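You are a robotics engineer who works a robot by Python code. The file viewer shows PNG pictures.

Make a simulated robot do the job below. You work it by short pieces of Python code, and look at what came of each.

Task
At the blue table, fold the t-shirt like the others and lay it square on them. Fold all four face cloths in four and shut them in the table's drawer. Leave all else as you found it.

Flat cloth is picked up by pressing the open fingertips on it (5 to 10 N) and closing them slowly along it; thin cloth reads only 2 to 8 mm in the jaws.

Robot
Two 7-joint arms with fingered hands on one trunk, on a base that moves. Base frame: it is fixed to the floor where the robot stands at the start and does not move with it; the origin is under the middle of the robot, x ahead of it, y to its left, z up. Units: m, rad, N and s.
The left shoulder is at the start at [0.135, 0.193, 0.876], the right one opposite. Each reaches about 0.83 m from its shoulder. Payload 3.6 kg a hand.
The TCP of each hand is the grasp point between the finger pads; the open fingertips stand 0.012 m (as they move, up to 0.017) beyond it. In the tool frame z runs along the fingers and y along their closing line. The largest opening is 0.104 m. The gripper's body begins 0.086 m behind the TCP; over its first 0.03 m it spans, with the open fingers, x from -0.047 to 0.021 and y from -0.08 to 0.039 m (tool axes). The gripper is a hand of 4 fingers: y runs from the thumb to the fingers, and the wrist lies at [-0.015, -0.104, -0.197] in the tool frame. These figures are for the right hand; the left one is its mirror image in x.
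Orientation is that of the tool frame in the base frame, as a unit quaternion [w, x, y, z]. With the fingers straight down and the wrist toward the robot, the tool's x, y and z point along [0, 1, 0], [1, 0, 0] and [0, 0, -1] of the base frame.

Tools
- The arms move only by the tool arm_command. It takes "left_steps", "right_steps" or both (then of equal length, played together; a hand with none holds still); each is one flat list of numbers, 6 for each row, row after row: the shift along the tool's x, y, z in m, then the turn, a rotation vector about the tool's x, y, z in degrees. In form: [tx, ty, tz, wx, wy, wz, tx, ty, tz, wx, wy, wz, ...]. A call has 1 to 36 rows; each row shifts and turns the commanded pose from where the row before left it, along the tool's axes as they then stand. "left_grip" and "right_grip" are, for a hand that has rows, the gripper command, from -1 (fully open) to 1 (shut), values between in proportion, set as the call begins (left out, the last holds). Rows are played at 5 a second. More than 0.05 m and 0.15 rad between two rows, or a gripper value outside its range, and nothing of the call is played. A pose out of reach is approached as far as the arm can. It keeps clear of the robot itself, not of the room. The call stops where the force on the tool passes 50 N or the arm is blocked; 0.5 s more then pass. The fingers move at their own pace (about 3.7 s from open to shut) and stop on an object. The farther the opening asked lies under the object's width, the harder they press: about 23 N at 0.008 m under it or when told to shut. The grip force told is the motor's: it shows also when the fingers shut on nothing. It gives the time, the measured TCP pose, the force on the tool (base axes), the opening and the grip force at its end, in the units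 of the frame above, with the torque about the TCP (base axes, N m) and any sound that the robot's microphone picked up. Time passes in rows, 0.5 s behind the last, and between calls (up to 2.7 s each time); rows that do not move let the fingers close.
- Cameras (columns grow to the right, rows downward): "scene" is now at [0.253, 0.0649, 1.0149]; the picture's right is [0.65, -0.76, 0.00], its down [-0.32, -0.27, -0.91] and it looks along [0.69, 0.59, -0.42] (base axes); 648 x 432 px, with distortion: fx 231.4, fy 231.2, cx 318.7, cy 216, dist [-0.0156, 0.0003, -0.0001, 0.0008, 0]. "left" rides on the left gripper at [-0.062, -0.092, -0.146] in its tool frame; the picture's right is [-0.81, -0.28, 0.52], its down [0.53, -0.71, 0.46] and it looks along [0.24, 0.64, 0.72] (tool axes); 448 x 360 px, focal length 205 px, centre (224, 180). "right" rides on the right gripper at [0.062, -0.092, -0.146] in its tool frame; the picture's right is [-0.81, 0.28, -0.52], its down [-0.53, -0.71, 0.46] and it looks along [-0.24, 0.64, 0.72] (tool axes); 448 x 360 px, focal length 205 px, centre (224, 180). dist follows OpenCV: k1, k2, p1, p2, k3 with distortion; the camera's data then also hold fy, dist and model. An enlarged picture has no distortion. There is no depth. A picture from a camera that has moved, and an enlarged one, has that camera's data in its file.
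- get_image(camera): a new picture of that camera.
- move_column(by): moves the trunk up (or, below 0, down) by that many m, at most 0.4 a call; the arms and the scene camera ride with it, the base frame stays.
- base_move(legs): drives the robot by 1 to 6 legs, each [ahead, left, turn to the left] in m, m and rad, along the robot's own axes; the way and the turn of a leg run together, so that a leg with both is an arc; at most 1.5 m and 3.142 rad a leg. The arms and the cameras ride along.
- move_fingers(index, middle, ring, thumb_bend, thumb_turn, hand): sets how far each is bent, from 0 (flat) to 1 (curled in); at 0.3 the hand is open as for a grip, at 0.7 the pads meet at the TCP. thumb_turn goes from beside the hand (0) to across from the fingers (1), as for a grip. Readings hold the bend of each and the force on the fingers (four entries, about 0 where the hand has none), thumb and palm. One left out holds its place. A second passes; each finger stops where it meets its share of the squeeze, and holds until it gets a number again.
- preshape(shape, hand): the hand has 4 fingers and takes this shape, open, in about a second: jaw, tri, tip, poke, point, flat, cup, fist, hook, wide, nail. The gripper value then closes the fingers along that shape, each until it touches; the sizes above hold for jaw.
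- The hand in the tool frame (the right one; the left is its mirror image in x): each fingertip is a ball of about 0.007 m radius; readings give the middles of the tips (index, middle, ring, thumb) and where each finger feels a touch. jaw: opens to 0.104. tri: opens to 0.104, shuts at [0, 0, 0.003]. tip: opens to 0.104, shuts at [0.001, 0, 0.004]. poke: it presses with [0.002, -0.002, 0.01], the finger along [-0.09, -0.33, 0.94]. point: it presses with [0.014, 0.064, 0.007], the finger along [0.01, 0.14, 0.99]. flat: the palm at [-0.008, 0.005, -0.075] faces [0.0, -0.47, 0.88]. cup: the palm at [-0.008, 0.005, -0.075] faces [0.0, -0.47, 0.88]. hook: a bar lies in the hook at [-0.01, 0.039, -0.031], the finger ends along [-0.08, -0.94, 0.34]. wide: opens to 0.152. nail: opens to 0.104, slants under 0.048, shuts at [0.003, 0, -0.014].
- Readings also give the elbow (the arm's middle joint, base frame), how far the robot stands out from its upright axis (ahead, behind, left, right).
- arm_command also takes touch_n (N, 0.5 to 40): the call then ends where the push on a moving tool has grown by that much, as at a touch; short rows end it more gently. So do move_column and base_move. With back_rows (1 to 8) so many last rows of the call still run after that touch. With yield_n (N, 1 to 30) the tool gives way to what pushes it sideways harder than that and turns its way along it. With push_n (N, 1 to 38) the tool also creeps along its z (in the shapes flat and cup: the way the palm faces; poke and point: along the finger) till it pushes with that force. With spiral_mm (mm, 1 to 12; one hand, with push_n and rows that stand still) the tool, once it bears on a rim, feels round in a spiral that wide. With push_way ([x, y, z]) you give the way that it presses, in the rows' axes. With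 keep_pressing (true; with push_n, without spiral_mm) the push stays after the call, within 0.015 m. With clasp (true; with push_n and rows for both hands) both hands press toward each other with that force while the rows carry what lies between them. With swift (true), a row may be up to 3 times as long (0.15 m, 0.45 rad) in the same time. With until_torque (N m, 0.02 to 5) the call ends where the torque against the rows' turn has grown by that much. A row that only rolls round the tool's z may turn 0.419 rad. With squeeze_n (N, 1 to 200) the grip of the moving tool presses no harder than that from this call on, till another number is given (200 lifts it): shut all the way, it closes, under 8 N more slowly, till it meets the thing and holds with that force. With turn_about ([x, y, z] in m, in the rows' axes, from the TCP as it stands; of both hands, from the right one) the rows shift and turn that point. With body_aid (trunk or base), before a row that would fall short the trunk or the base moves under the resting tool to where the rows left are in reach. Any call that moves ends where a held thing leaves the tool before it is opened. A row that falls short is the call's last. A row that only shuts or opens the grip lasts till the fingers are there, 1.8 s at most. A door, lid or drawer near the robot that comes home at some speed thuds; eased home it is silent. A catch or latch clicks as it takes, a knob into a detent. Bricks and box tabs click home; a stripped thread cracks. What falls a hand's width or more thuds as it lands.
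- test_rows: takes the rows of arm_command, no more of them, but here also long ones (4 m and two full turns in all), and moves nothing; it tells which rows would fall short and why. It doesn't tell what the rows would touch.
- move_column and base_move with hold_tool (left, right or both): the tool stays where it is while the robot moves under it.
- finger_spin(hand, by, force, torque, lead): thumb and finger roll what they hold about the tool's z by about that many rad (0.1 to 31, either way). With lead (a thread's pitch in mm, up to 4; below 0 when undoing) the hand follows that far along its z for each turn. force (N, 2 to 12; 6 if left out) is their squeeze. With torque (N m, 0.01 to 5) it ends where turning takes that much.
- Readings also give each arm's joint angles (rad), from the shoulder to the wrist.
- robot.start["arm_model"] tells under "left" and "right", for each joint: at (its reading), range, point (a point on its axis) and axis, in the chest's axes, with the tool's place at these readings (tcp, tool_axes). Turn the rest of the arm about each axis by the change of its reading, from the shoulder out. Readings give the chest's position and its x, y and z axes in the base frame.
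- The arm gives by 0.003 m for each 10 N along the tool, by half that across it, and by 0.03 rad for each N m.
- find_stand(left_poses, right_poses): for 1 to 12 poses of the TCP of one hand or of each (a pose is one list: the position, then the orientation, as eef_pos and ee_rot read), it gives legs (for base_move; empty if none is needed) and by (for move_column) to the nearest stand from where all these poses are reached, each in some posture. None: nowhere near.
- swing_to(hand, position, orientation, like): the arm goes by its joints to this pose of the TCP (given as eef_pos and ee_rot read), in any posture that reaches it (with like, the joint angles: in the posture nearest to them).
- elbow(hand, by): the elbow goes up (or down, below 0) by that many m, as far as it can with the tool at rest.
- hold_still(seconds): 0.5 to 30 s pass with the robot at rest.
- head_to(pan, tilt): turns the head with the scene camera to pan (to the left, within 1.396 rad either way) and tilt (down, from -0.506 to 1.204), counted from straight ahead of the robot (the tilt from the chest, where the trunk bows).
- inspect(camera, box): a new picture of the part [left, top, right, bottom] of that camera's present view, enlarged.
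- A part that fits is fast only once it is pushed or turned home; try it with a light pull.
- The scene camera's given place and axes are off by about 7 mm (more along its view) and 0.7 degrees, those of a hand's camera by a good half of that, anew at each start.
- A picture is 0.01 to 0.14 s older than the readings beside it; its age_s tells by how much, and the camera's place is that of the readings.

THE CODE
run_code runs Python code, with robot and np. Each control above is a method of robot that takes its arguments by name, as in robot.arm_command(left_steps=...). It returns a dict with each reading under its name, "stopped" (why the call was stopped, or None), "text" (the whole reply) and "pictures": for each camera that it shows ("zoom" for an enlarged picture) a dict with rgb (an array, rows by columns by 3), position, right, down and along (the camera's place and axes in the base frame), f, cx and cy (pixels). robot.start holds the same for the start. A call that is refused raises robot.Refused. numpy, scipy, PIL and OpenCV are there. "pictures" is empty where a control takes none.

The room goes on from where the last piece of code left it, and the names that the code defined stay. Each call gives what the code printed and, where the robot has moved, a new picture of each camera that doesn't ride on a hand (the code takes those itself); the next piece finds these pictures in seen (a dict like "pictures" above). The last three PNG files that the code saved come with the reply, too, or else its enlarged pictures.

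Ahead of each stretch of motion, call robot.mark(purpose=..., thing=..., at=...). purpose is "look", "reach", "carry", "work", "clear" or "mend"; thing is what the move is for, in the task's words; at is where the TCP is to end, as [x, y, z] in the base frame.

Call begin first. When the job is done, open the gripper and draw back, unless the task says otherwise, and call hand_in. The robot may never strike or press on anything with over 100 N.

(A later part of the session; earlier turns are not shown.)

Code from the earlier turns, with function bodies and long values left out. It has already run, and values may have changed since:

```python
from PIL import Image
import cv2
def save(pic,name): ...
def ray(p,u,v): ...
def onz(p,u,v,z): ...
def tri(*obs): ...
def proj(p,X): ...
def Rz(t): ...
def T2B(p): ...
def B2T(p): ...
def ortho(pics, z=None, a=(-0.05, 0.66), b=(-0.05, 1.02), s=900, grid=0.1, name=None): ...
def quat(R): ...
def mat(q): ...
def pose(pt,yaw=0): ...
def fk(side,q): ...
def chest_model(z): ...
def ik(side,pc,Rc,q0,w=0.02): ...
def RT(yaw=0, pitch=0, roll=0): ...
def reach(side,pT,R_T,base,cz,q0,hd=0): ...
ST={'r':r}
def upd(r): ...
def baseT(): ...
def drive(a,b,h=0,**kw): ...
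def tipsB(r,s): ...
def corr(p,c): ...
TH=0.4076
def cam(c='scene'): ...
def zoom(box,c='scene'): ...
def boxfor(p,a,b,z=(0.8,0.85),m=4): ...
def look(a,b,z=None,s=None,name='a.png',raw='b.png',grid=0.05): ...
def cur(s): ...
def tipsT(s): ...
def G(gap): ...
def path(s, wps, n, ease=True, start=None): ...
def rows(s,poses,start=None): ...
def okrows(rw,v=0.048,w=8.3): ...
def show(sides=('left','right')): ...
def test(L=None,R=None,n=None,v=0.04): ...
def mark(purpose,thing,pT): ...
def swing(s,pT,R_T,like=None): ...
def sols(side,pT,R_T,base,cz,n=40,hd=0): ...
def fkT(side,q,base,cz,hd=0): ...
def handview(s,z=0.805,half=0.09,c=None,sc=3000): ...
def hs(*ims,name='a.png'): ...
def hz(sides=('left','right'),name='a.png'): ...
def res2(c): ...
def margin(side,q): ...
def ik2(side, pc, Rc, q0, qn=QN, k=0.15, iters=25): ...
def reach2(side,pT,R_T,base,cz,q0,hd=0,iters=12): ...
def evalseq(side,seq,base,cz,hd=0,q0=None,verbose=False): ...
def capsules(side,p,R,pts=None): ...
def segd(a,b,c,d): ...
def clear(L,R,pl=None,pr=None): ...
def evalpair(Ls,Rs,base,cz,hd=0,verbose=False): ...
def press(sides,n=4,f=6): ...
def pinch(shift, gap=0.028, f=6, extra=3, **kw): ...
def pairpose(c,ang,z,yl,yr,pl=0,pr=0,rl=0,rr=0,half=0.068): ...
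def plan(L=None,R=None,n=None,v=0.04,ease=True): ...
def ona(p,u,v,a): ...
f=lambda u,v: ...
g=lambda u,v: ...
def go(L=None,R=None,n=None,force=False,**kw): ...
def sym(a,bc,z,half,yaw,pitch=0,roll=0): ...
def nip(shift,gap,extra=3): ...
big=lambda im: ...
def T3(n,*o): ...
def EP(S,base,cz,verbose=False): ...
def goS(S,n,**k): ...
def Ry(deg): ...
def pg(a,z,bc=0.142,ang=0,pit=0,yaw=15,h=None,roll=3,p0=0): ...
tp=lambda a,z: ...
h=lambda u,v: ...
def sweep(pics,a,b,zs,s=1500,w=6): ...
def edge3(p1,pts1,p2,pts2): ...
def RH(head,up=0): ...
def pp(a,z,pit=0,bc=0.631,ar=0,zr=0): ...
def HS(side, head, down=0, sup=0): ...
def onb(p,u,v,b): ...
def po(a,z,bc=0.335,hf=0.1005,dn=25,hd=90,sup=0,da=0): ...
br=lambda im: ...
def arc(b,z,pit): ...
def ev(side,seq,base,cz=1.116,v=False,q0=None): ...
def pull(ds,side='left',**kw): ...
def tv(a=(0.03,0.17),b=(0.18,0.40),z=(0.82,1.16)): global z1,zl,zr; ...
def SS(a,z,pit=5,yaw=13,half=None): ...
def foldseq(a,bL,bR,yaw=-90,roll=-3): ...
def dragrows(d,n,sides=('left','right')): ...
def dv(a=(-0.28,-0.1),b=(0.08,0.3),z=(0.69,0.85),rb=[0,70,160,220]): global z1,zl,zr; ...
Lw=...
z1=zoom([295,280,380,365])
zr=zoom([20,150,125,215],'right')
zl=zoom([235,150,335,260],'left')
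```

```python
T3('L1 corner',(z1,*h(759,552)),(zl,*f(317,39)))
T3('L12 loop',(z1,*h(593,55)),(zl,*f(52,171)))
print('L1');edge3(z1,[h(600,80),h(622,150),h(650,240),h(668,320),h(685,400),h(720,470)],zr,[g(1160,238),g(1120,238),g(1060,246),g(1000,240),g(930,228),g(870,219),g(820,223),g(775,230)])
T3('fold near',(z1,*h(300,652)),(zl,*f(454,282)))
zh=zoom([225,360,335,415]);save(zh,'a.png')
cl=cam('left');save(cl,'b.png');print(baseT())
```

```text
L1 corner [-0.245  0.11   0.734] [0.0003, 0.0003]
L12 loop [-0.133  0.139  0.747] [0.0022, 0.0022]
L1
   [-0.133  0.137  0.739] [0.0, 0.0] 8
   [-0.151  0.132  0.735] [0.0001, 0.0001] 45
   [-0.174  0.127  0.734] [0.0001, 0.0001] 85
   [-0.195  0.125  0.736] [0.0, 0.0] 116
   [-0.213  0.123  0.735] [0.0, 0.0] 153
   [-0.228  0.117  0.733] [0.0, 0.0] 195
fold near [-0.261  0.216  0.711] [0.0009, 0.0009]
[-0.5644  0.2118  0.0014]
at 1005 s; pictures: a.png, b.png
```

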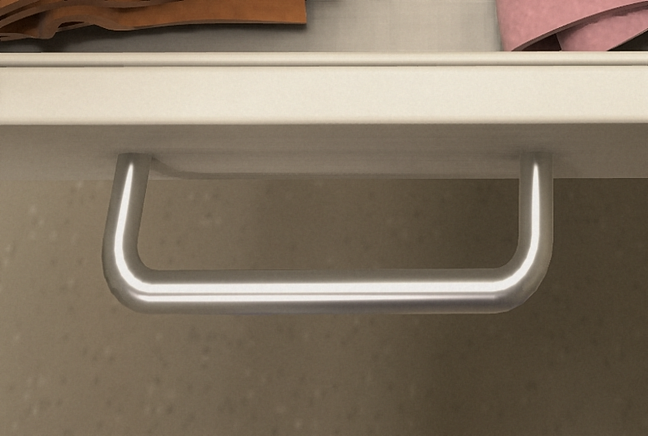

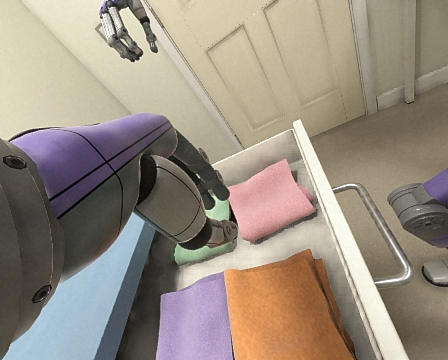

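```python
mark('work','pink face cloth',(-0.2,0.142,0.718))
go(L=[((-0.2,0.165,0.80),RT(-78,6,-2)),((-0.203,0.146,0.765),RT(-77,3,-3)),((-0.203,0.143,0.73),RT(-77,3,-3))],n=9,quiet=True)
press(['left'],4,5)
mark('reach','drawer handle',(-0.32,0.26,0.722))
go(L=[((-0.203,0.146,0.775),RT(-77,4,-3)),((-0.19,0.21,0.84),RT(-62,12,-3)),((-0.175,0.29,0.865),RT(-35,20,-3))],n=11,lg=G(0.024))
look((-0.30,0.0),(0.07,0.30),z=0.705);hs(big(cam('left')['rgb']),big(zoom([10,120,130,220],'right')['rgb']),name='c.png')
```

```text
left p [-0.2042  0.1421  0.7239] z [-0.04 -0.06 -1.  ] y [ 0.23 -0.97  0.05] F [0.7 0.4 1.5] gap 0.0219 gf 0.1 ff [0.1, 0.0, 0.1, 0.0, 0.0, 0.0] q [ 1.48  0.55 -1.49  2.04  0.91 -0.88  0.15]
['t: 1008.6', "left joints allow a turn about the tool's z of: [3.316, -1.571]"]
left p [-0.1826  0.2403  0.8536] z [ 0.12 -0.23 -0.97] y [ 0.6  -0.76  0.26] F [0.4 0.6 0.2] gap 0.0236 gf 0.1 ff [0.0, 0.0, 0.0, 0.0, 0.0, 0.0] q [ 1.44  1.   -1.19  2.51  0.73 -0.92  0.63]
['t: 1010.7', 'left hand out of reach, approached as far as the arm can: row 8 (row 8: joint 4 at its end (1 is at the shoulder); short by 0.021 m and 0.122 rad)', "left joints allow a turn about the tool's z of: [4.014, 0.0]"]
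at 1011 s; pictures: scene, a.png, b.png, c.png
```

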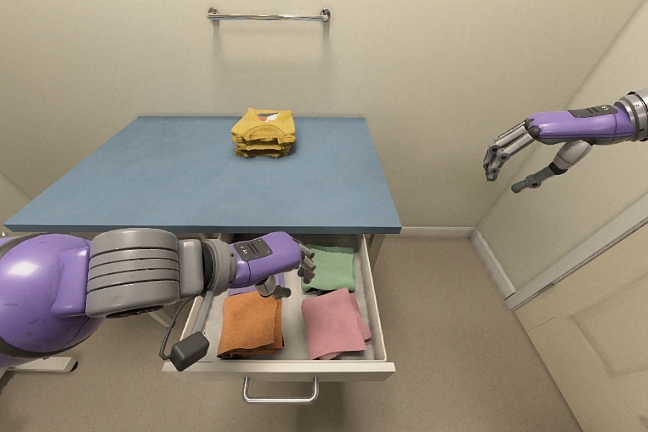

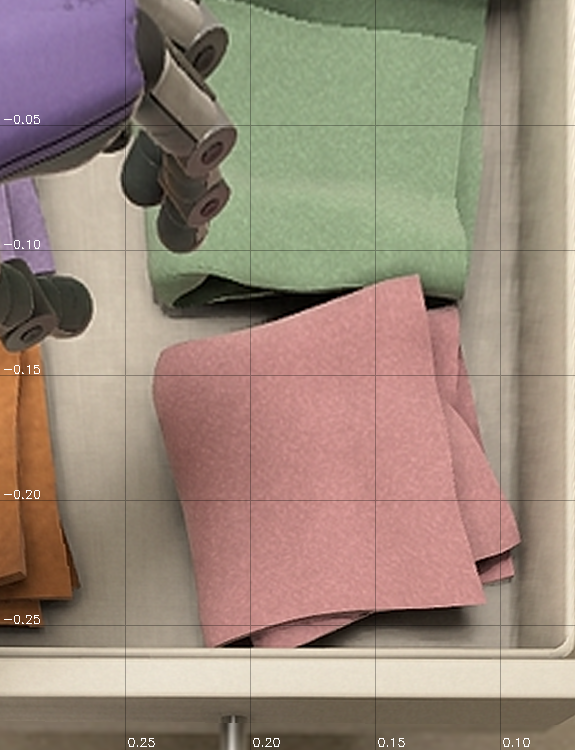

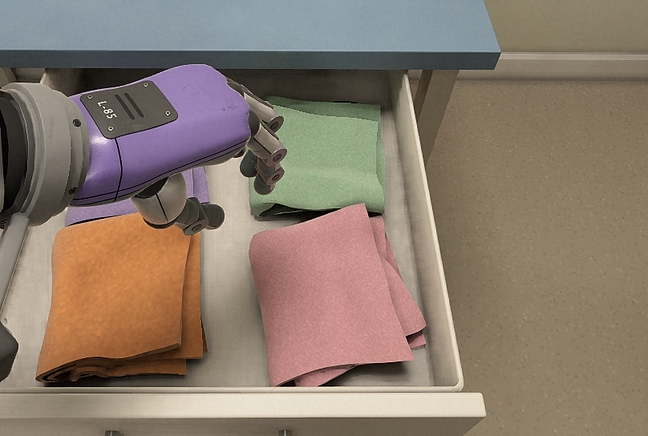

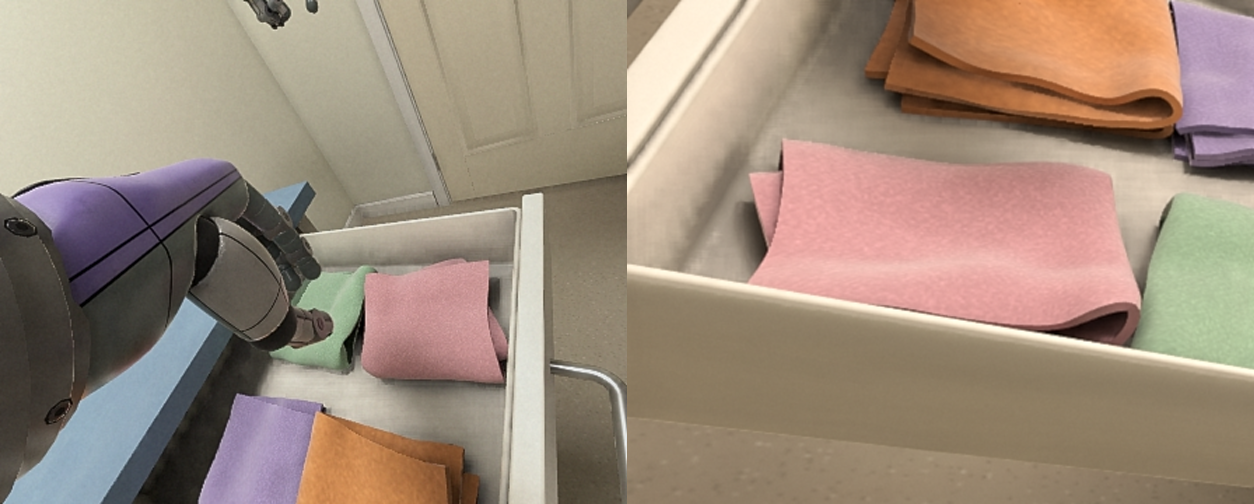

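```python
print('start',B2T([0,0,0]).round(2),'TH',TH)
zh=zoom([225,360,335,415])
print(B2T(onz(zh,330,291,0.727)).round(4),B2T(onz(zh,128,200,0.727)).round(3),B2T(onz(zh,536,200,0.727)).round(3))
qL=ST['r']['left_joint angles'];pL,RL=cur('left');b0_=baseT()
for ba in (-0.70,-0.73,-0.76):
    sh=np.array([ba-b0_[0],0,0])
    seq=[(pL+sh,RL),((-0.335,0.255,0.81),RT(-25,32,-3)),((-0.345,0.26,0.755),RT(0,45,-3)),((-0.32,0.26,0.722),RT(0,45,-3)),((-0.17,0.26,0.722),RT(0,45,-3)),((-0.0255,0.26,0.7235),RT(0,45,-3))]
    w,o=evalseq('left',[(np.array(p),R) for p,R in seq],(ba,0.212),1.116,q0=qL);print(ba,[round(float(min(margin('left',q),q[3]-0.35)),2) for q,pt in o],round(w,2))
```

```text
start [-0.77  0.12  0.  ] TH 0.4076
[-0.322   0.2638  0.727 ] [-0.301  0.325  0.727] [-0.302  0.206  0.727]
-0.7 [0.03, 0.03, 0.24, 0.28, 0.56, 0.79] -0.23
-0.73 [0.03, 0.03, 0.27, 0.31, 0.63, 0.74] -0.09
-0.76 [0.03, 0.07, 0.3, 0.35, 0.7, 0.66] -0.06
at 1011 s; pictures: 1627_zoom.png
```

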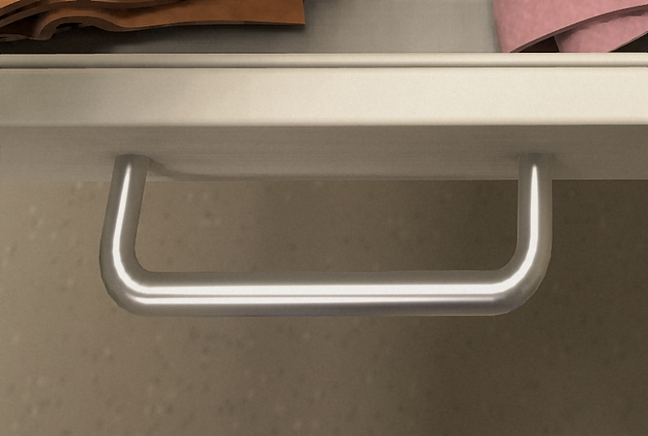

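```python
mark('reach','drawer handle',(-0.3195,0.26,0.7225))
drive(-0.74,0.215)
Lw=[((-0.347,0.25,0.81),RT(-38,30,-3)),((-0.345,0.257,0.772),RT(-14,42,-3)),((-0.342,0.26,0.748),RT(0,45,-3))]
print(cur('left')[0]);print(robot.test_rows(**plan(Lw,None,11))['text'])
```

```text
base [-0.7368  0.2141  0.0054]
[-0.3573  0.2433  0.8534]
left hand would fall short: row 3 (row 3: joint 4 at its end (1 is at the shoulder); short by 0.009 m and 0.07 rad; another posture of the arm reaches the last pose; with body_aid the robot looks for a place from which the rows are in reach)
left fingertips at the last pose, as now bent (base frame): [[0.358, 0.298, 0.759], [0.352, 0.314, 0.758], [0.344, 0.329, 0.761], [0.33, 0.292, 0.732]]
at 1012 s; pictures: scene
```

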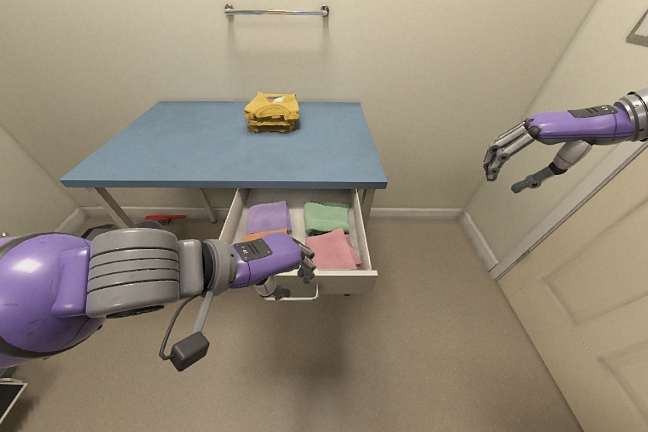

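```python
Lw=[((-0.343,0.247,0.812),RT(-49,24,-3)),((-0.34,0.254,0.778),RT(-30,38,-3)),((-0.34,0.26,0.752),RT(0,45,-3))]
print(robot.test_rows(**plan(Lw,None,12))['text'])
zh=zoom([250,270,335,310]);print(B2T(onz(zh,324,290,0.727)).round(4));save(zh,'a.png')
```

```text
every row is in reach
left fingertips at the last pose, as now bent (base frame): [[0.36, 0.299, 0.763], [0.354, 0.315, 0.762], [0.346, 0.33, 0.765], [0.332, 0.293, 0.736]]
[-0.324   0.2593  0.727 ]
at 1012 s; pictures: scene, a.png
```

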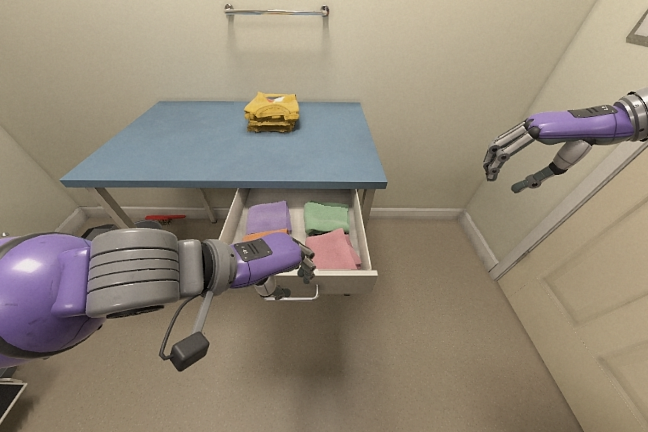

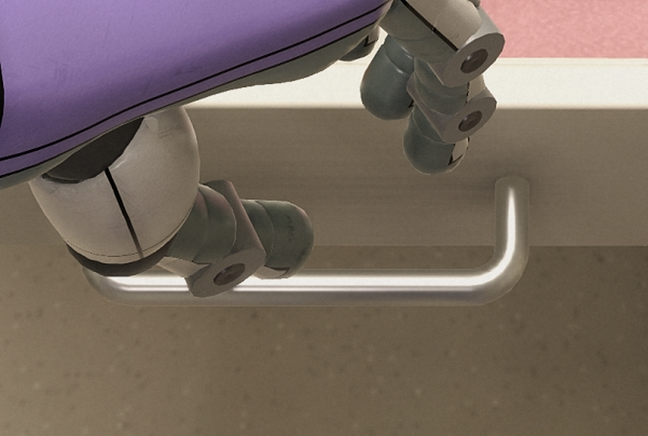

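```python
Lw=[((-0.343,0.247,0.812),RT(-49,24,-3)),((-0.341,0.254,0.778),RT(-30,38,-3)),((-0.341,0.259,0.745),RT(0,45,-3))]
go(L=Lw,n=12)
zl=zoom([150,130,330,300],'left');zh=zoom([240,265,335,315]);hs(big(zl['rgb']),zh['rgb'],name='a.png')
P_=cur('left')[0]
for q in ([-0.324,0.25,0.727],[-0.324,0.23,0.727],[-0.324,0.27,0.727]): print((proj(zl,T2B([q]))*1.4).round(0))
```

```text
left p [-0.3412  0.2587  0.7446] z [ 0.71 -0.05 -0.71] y [0.71 0.   0.71] F [0.1 0.3 0.2] gap 0.0236 gf 0.1 ff [0.0, 0.0, 0.0, 0.0, 0.0, 0.1] q [ 0.21  0.37 -0.78  2.18 -1.31 -0.83  1.35]
['t: 1015.3', "left joints allow a turn about the tool's z of: [5.236, -0.524]"]
[[324. 266.]]
[[378. 236.]]
[[272. 294.]]
at 1015 s; pictures: scene, a.png
```

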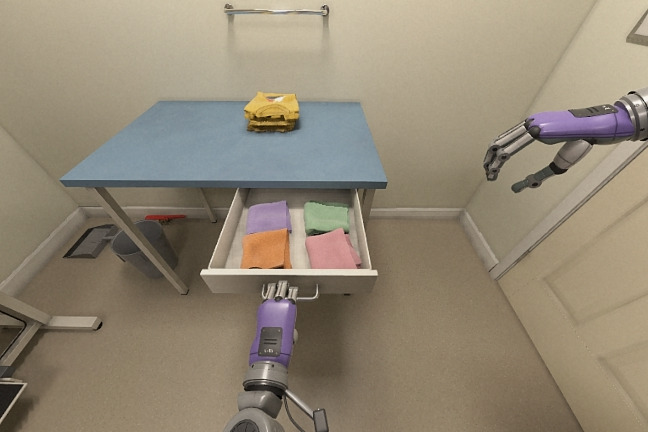

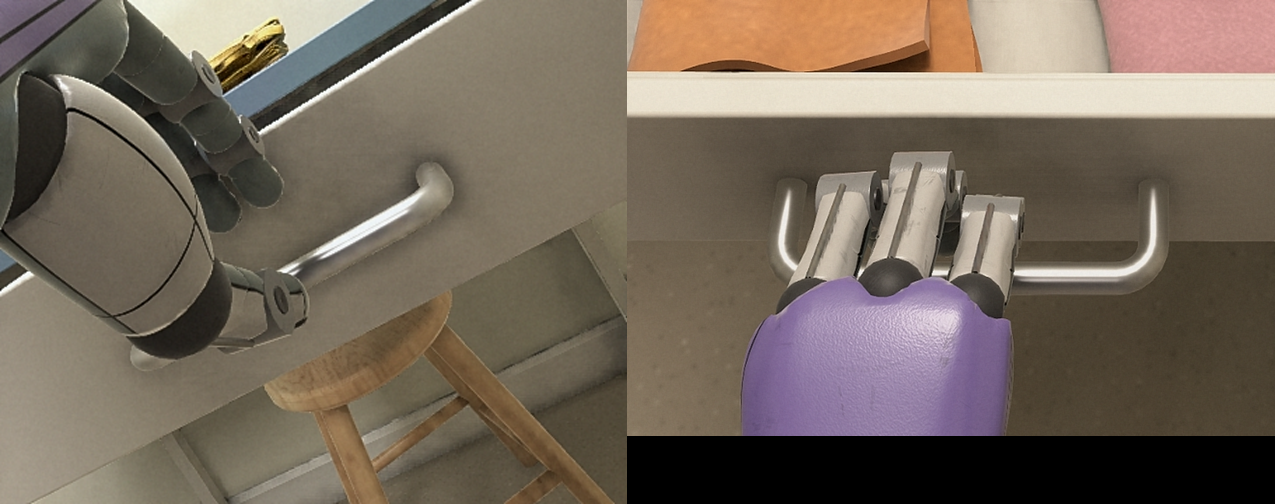

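```python
go(L=[((-0.3205,0.26,0.7235),RT(0,45,-3))],n=4,touch_n=8,quiet=True)
r=upd(robot.arm_command(left_steps=[0.]*6*6,left_grip=1));show(['left'])
R_=cur('left')[1]
print(robot.test_rows(left_steps=[float(v) for i in range(10) for v in list(R_.T@np.array([0.03,0,0]))+[0,0,0]])['text'])
mark('work','drawer',(-0.0255,0.26,0.7235))
ds=[0.004,0.008,0.012,0.016]+[0.018]*10+[0.015,0.011,0.007]
print(sum(ds))
pull(ds,yield_n=10)
look((-0.12,0.1),(0.03,0.5),z=0.77)
```

```text
left p [-0.3193  0.2605  0.7217] z [ 0.7  -0.05 -0.71] y [ 0.71 -0.    0.71] F [2.7 0.4 0.3] gap 0.0 gf 23.5 ff [12.6, 3.8, 4.1, 0.1, 21.0, 0.0] q [ 0.26  0.36 -0.76  2.07 -1.31 -0.79  1.42]
['t: 1019.3', "left joints allow a turn about the tool's z of: [5.236, -0.524]"]
every row is in reach
left fingertips at the last pose, as now bent (base frame): [[0.643, 0.422, 0.726], [0.637, 0.437, 0.726], [0.629, 0.453, 0.728], [0.632, 0.424, 0.717]]
0.253
left p [-0.0714  0.2598  0.7181] z [ 0.7  -0.05 -0.71] y [ 0.71 -0.    0.7 ] F [-9.3 -0.4 -5.7] gap 0.0004 gf 22.6 ff [0.1, 0.0, 0.1, 0.1, 24.5, 0.0] q [ 0.9   0.11 -0.58  1.36 -0.99 -0.51  1.32]
['t: 1023.1', "left joints allow a turn about the tool's z of: [5.76, -1.222]"]
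None []
at 1023 s; pictures: scene, a.png, b.png
```

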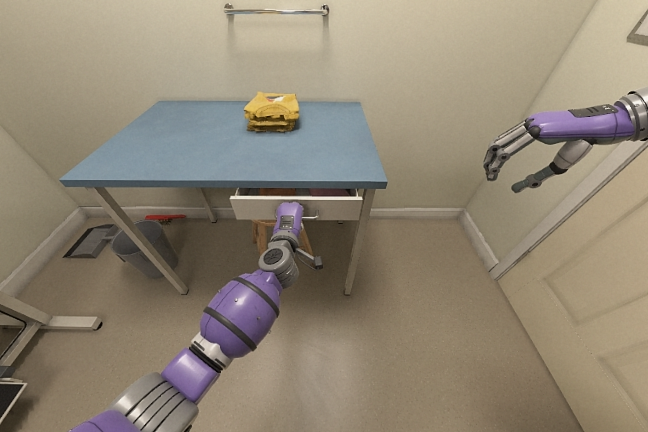

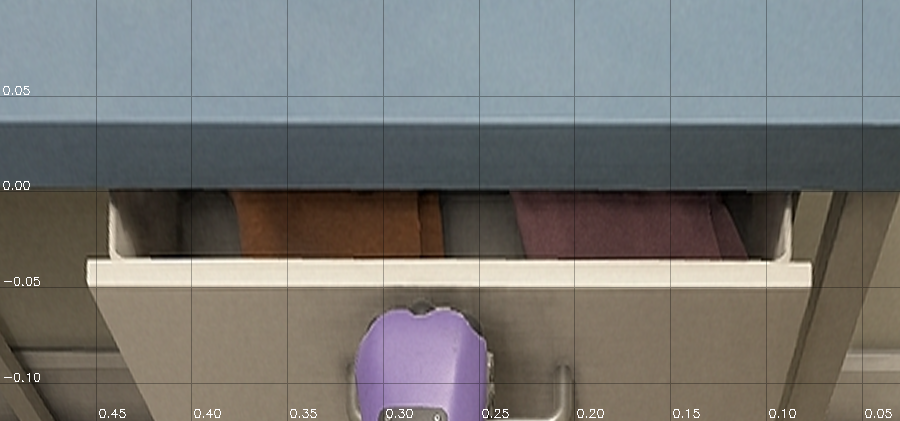

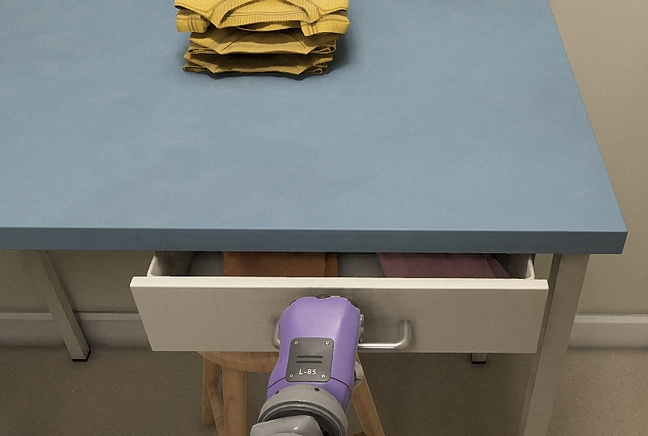

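```python
r=pull([0.004]*11+[0.002]*8,yield_n=10,touch_n=9)
look((-0.12,0.1),(0.03,0.5),z=0.77);hs(big(cam('left')['rgb']),big(cam('right')['rgb']),name='c.png')
```

```text
STOPPED: stopped in row 19 (left hand): the force on the tool changed by as much as was asked; the commanded pose now lies on the row's line, as far along as the tool got
left p [-0.0159  0.2596  0.7144] z [ 0.7  -0.05 -0.71] y [ 0.71 -0.    0.7 ] F [-3.9  0.6  0.4] gap 0.0006 gf 23.5 ff [1.2, 0.0, 0.1, 0.0, 0.1, 0.0] q [ 1.06  0.02 -0.52  1.06 -1.15 -0.39  1.48]
['t: 1027.5', "left joints allow a turn about the tool's z of: [2.269, -1.571]", "stopped in row 19 (left hand): the force on the tool changed by as much as was asked; the commanded pose now lies on the row's line, as far along as the tool got"]
stopped in row 19 (left hand): the force on the tool changed by as much as was asked; the commanded pose now lies on the row's line, as far along as the tool got []
at 1028 s; pictures: scene, a.png, b.png, c.png
```

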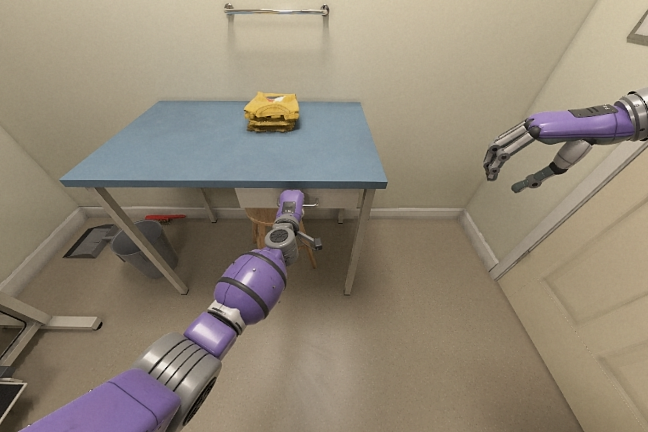

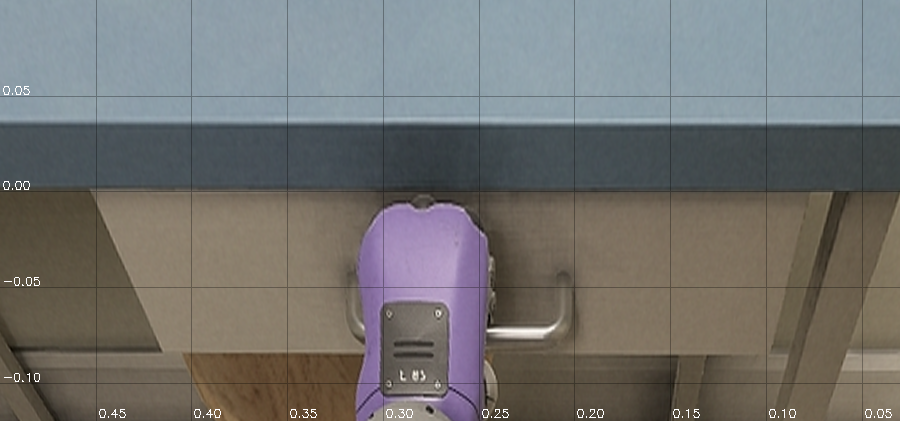

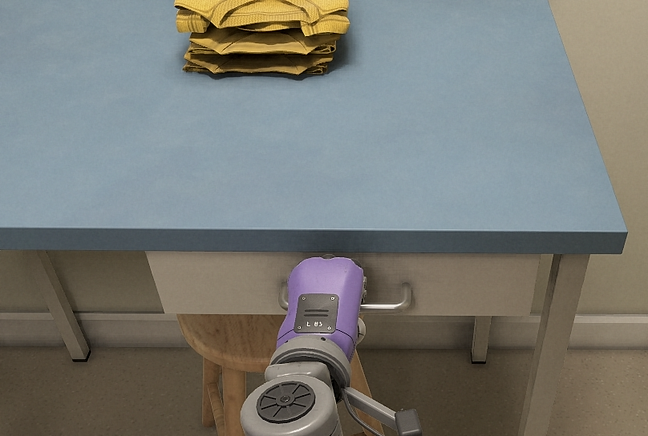

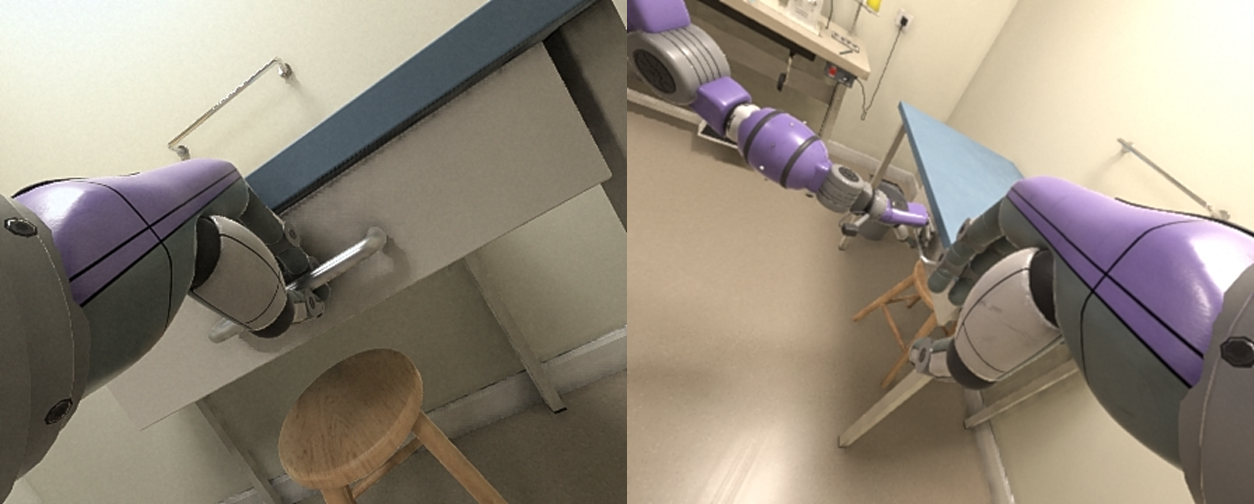

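```python
zh=zoom([270,185,335,220]);save(zh,'a.png')
for a_ in (-0.029,-0.039): print(proj(zh,T2B([[a_,0.235,0.727]])).round(0))
zl=zoom([150,130,330,275],'left');Image.fromarray(big(zl['rgb'])).save('b.png');print(tipsT('left'))
```

```text
[[372. 247.]]
[[371. 269.]]
[[-0.0154  0.2523  0.7125]
 [-0.0156  0.2697  0.7141]
 [-0.0174  0.2868  0.7137]
 [-0.0206  0.2612  0.7086]]
at 1028 s; pictures: a.png, b.png
```

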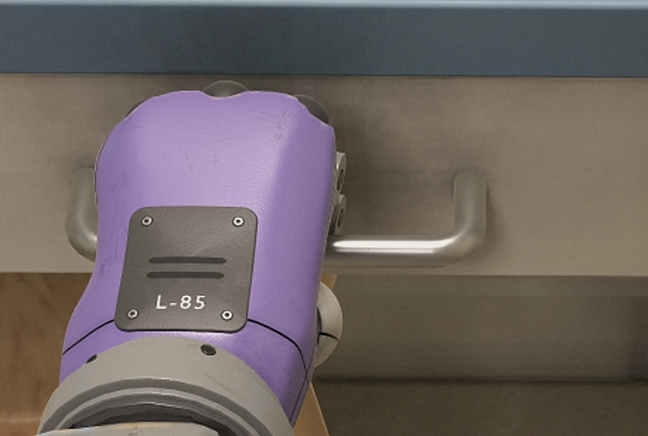

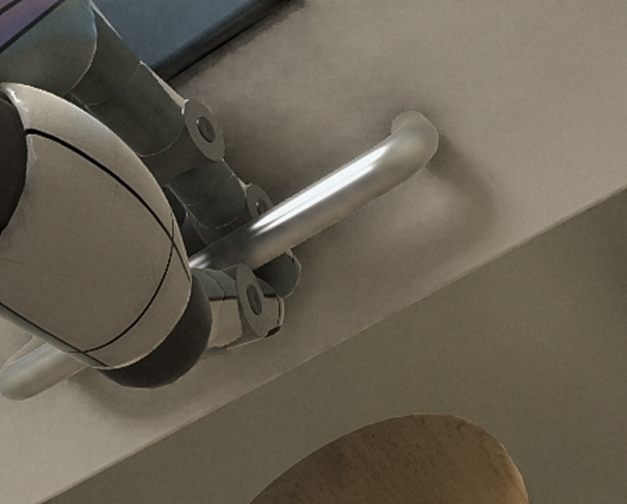

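```python
mark('clear','drawer',(-0.25,0.36,0.85))
r=upd(robot.arm_command(left_steps=[0.]*6*2+[0,0,-0.0008,0,0,0]*4,left_grip=G(0.024)));show(['left'])
r=upd(robot.arm_command(left_steps=[0,0,-0.005,0,0,0]*2+[0,0,-0.01,0,0,0]*4,touch_n=5));show(['left'])
```

```text
left p [-0.0236  0.2598  0.7139] z [ 0.7  -0.05 -0.71] y [ 0.71 -0.    0.7 ] F [-18.2  -0.4  -9. ] gap 0.0248 gf 0.1 ff [0.1, 20.4, 0.0, 0.1, 0.1, 0.1] q [ 1.03  0.03 -0.52  1.09 -1.14 -0.41  1.47]
['t: 1031.1', "left joints allow a turn about the tool's z of: [2.443, -1.745]"]
left p [-0.052   0.2626  0.755 ] z [ 0.7  -0.05 -0.71] y [ 0.71 -0.    0.7 ] F [0.3 0.3 0. ] gap 0.0266 gf 0.1 ff [0.1, 0.0, 0.1, 0.0, 0.0, 0.1] q [ 0.96  0.13 -0.59  1.41 -0.8  -0.56  1.16]
['t: 1033.6', "left joints allow a turn about the tool's z of: [5.76, -2.793]"]
at 1034 s; pictures: scene
```

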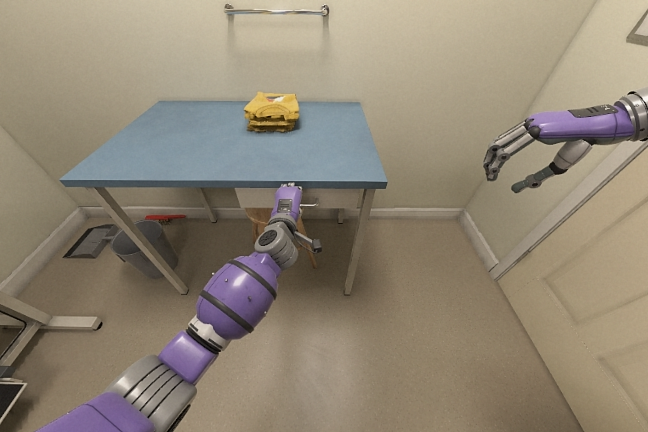

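```python
Lw=[((-0.13,0.29,0.785),RT(-6,42,-3)),((-0.24,0.40,0.82),RT(-20,35,-3))]
print(robot.test_rows(**plan(Lw,None,10))['text'])
go(L=Lw,n=10,lg=G(0.07))
zh=zoom([225,180,375,225]);print(proj(zh,T2B([[-0.029,0.235,0.727],[-0.039,0.235,0.727]])).round(0));save(zh,'a.png')
zs=zoom([235,85,310,140]);Image.fromarray(big(zs['rgb'])).save('b.png')
hs(big(cam('left')['rgb']),big(cam('right')['rgb']),name='c.png')
```

```text
every row is in reach
left fingertips at the last pose, as now bent (base frame): [[0.397, 0.462, 0.828], [0.396, 0.479, 0.827], [0.394, 0.495, 0.83], [0.364, 0.466, 0.806]]
left p [-0.2403  0.4002  0.8206] z [ 0.52 -0.25 -0.82] y [ 0.77 -0.28  0.57] F [0.3 0.3 0.3] gap 0.067 gf 0.0 ff [0.0, 0.1, 0.1, 0.0, 0.1, 0.1] q [ 0.57  1.13 -0.48  2.26 -0.03 -0.48  1.09]
['t: 1035.9', "left joints allow a turn about the tool's z of: [0.524, -2.269]"]
[[356. 230.]
 [355. 240.]]
at 1036 s; pictures: scene, a.png, b.png, c.png
```

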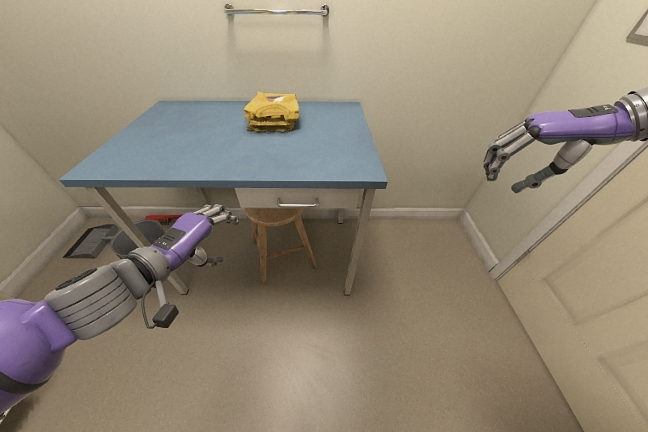

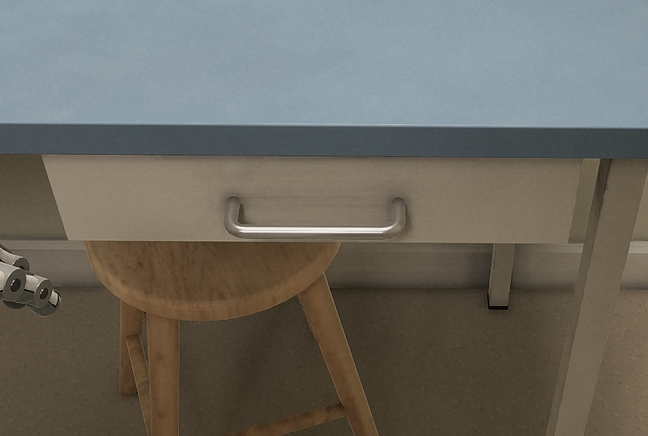

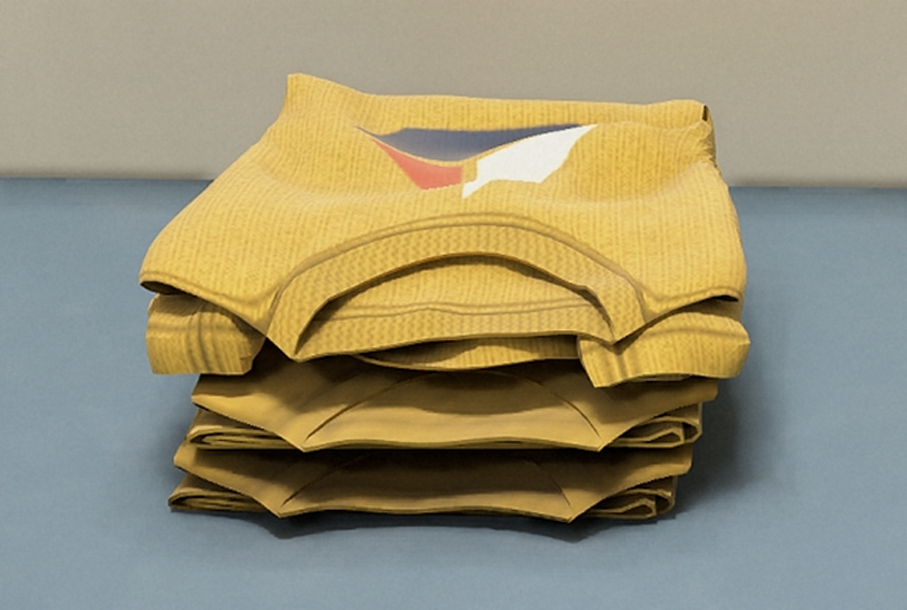

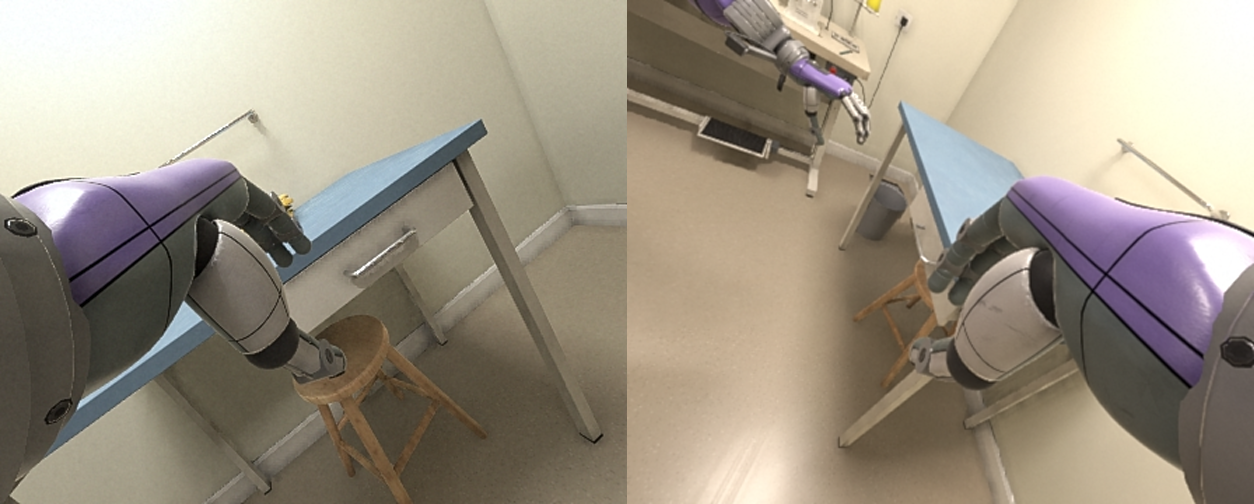

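Request:
hand_in()

```text
Handed in.
```

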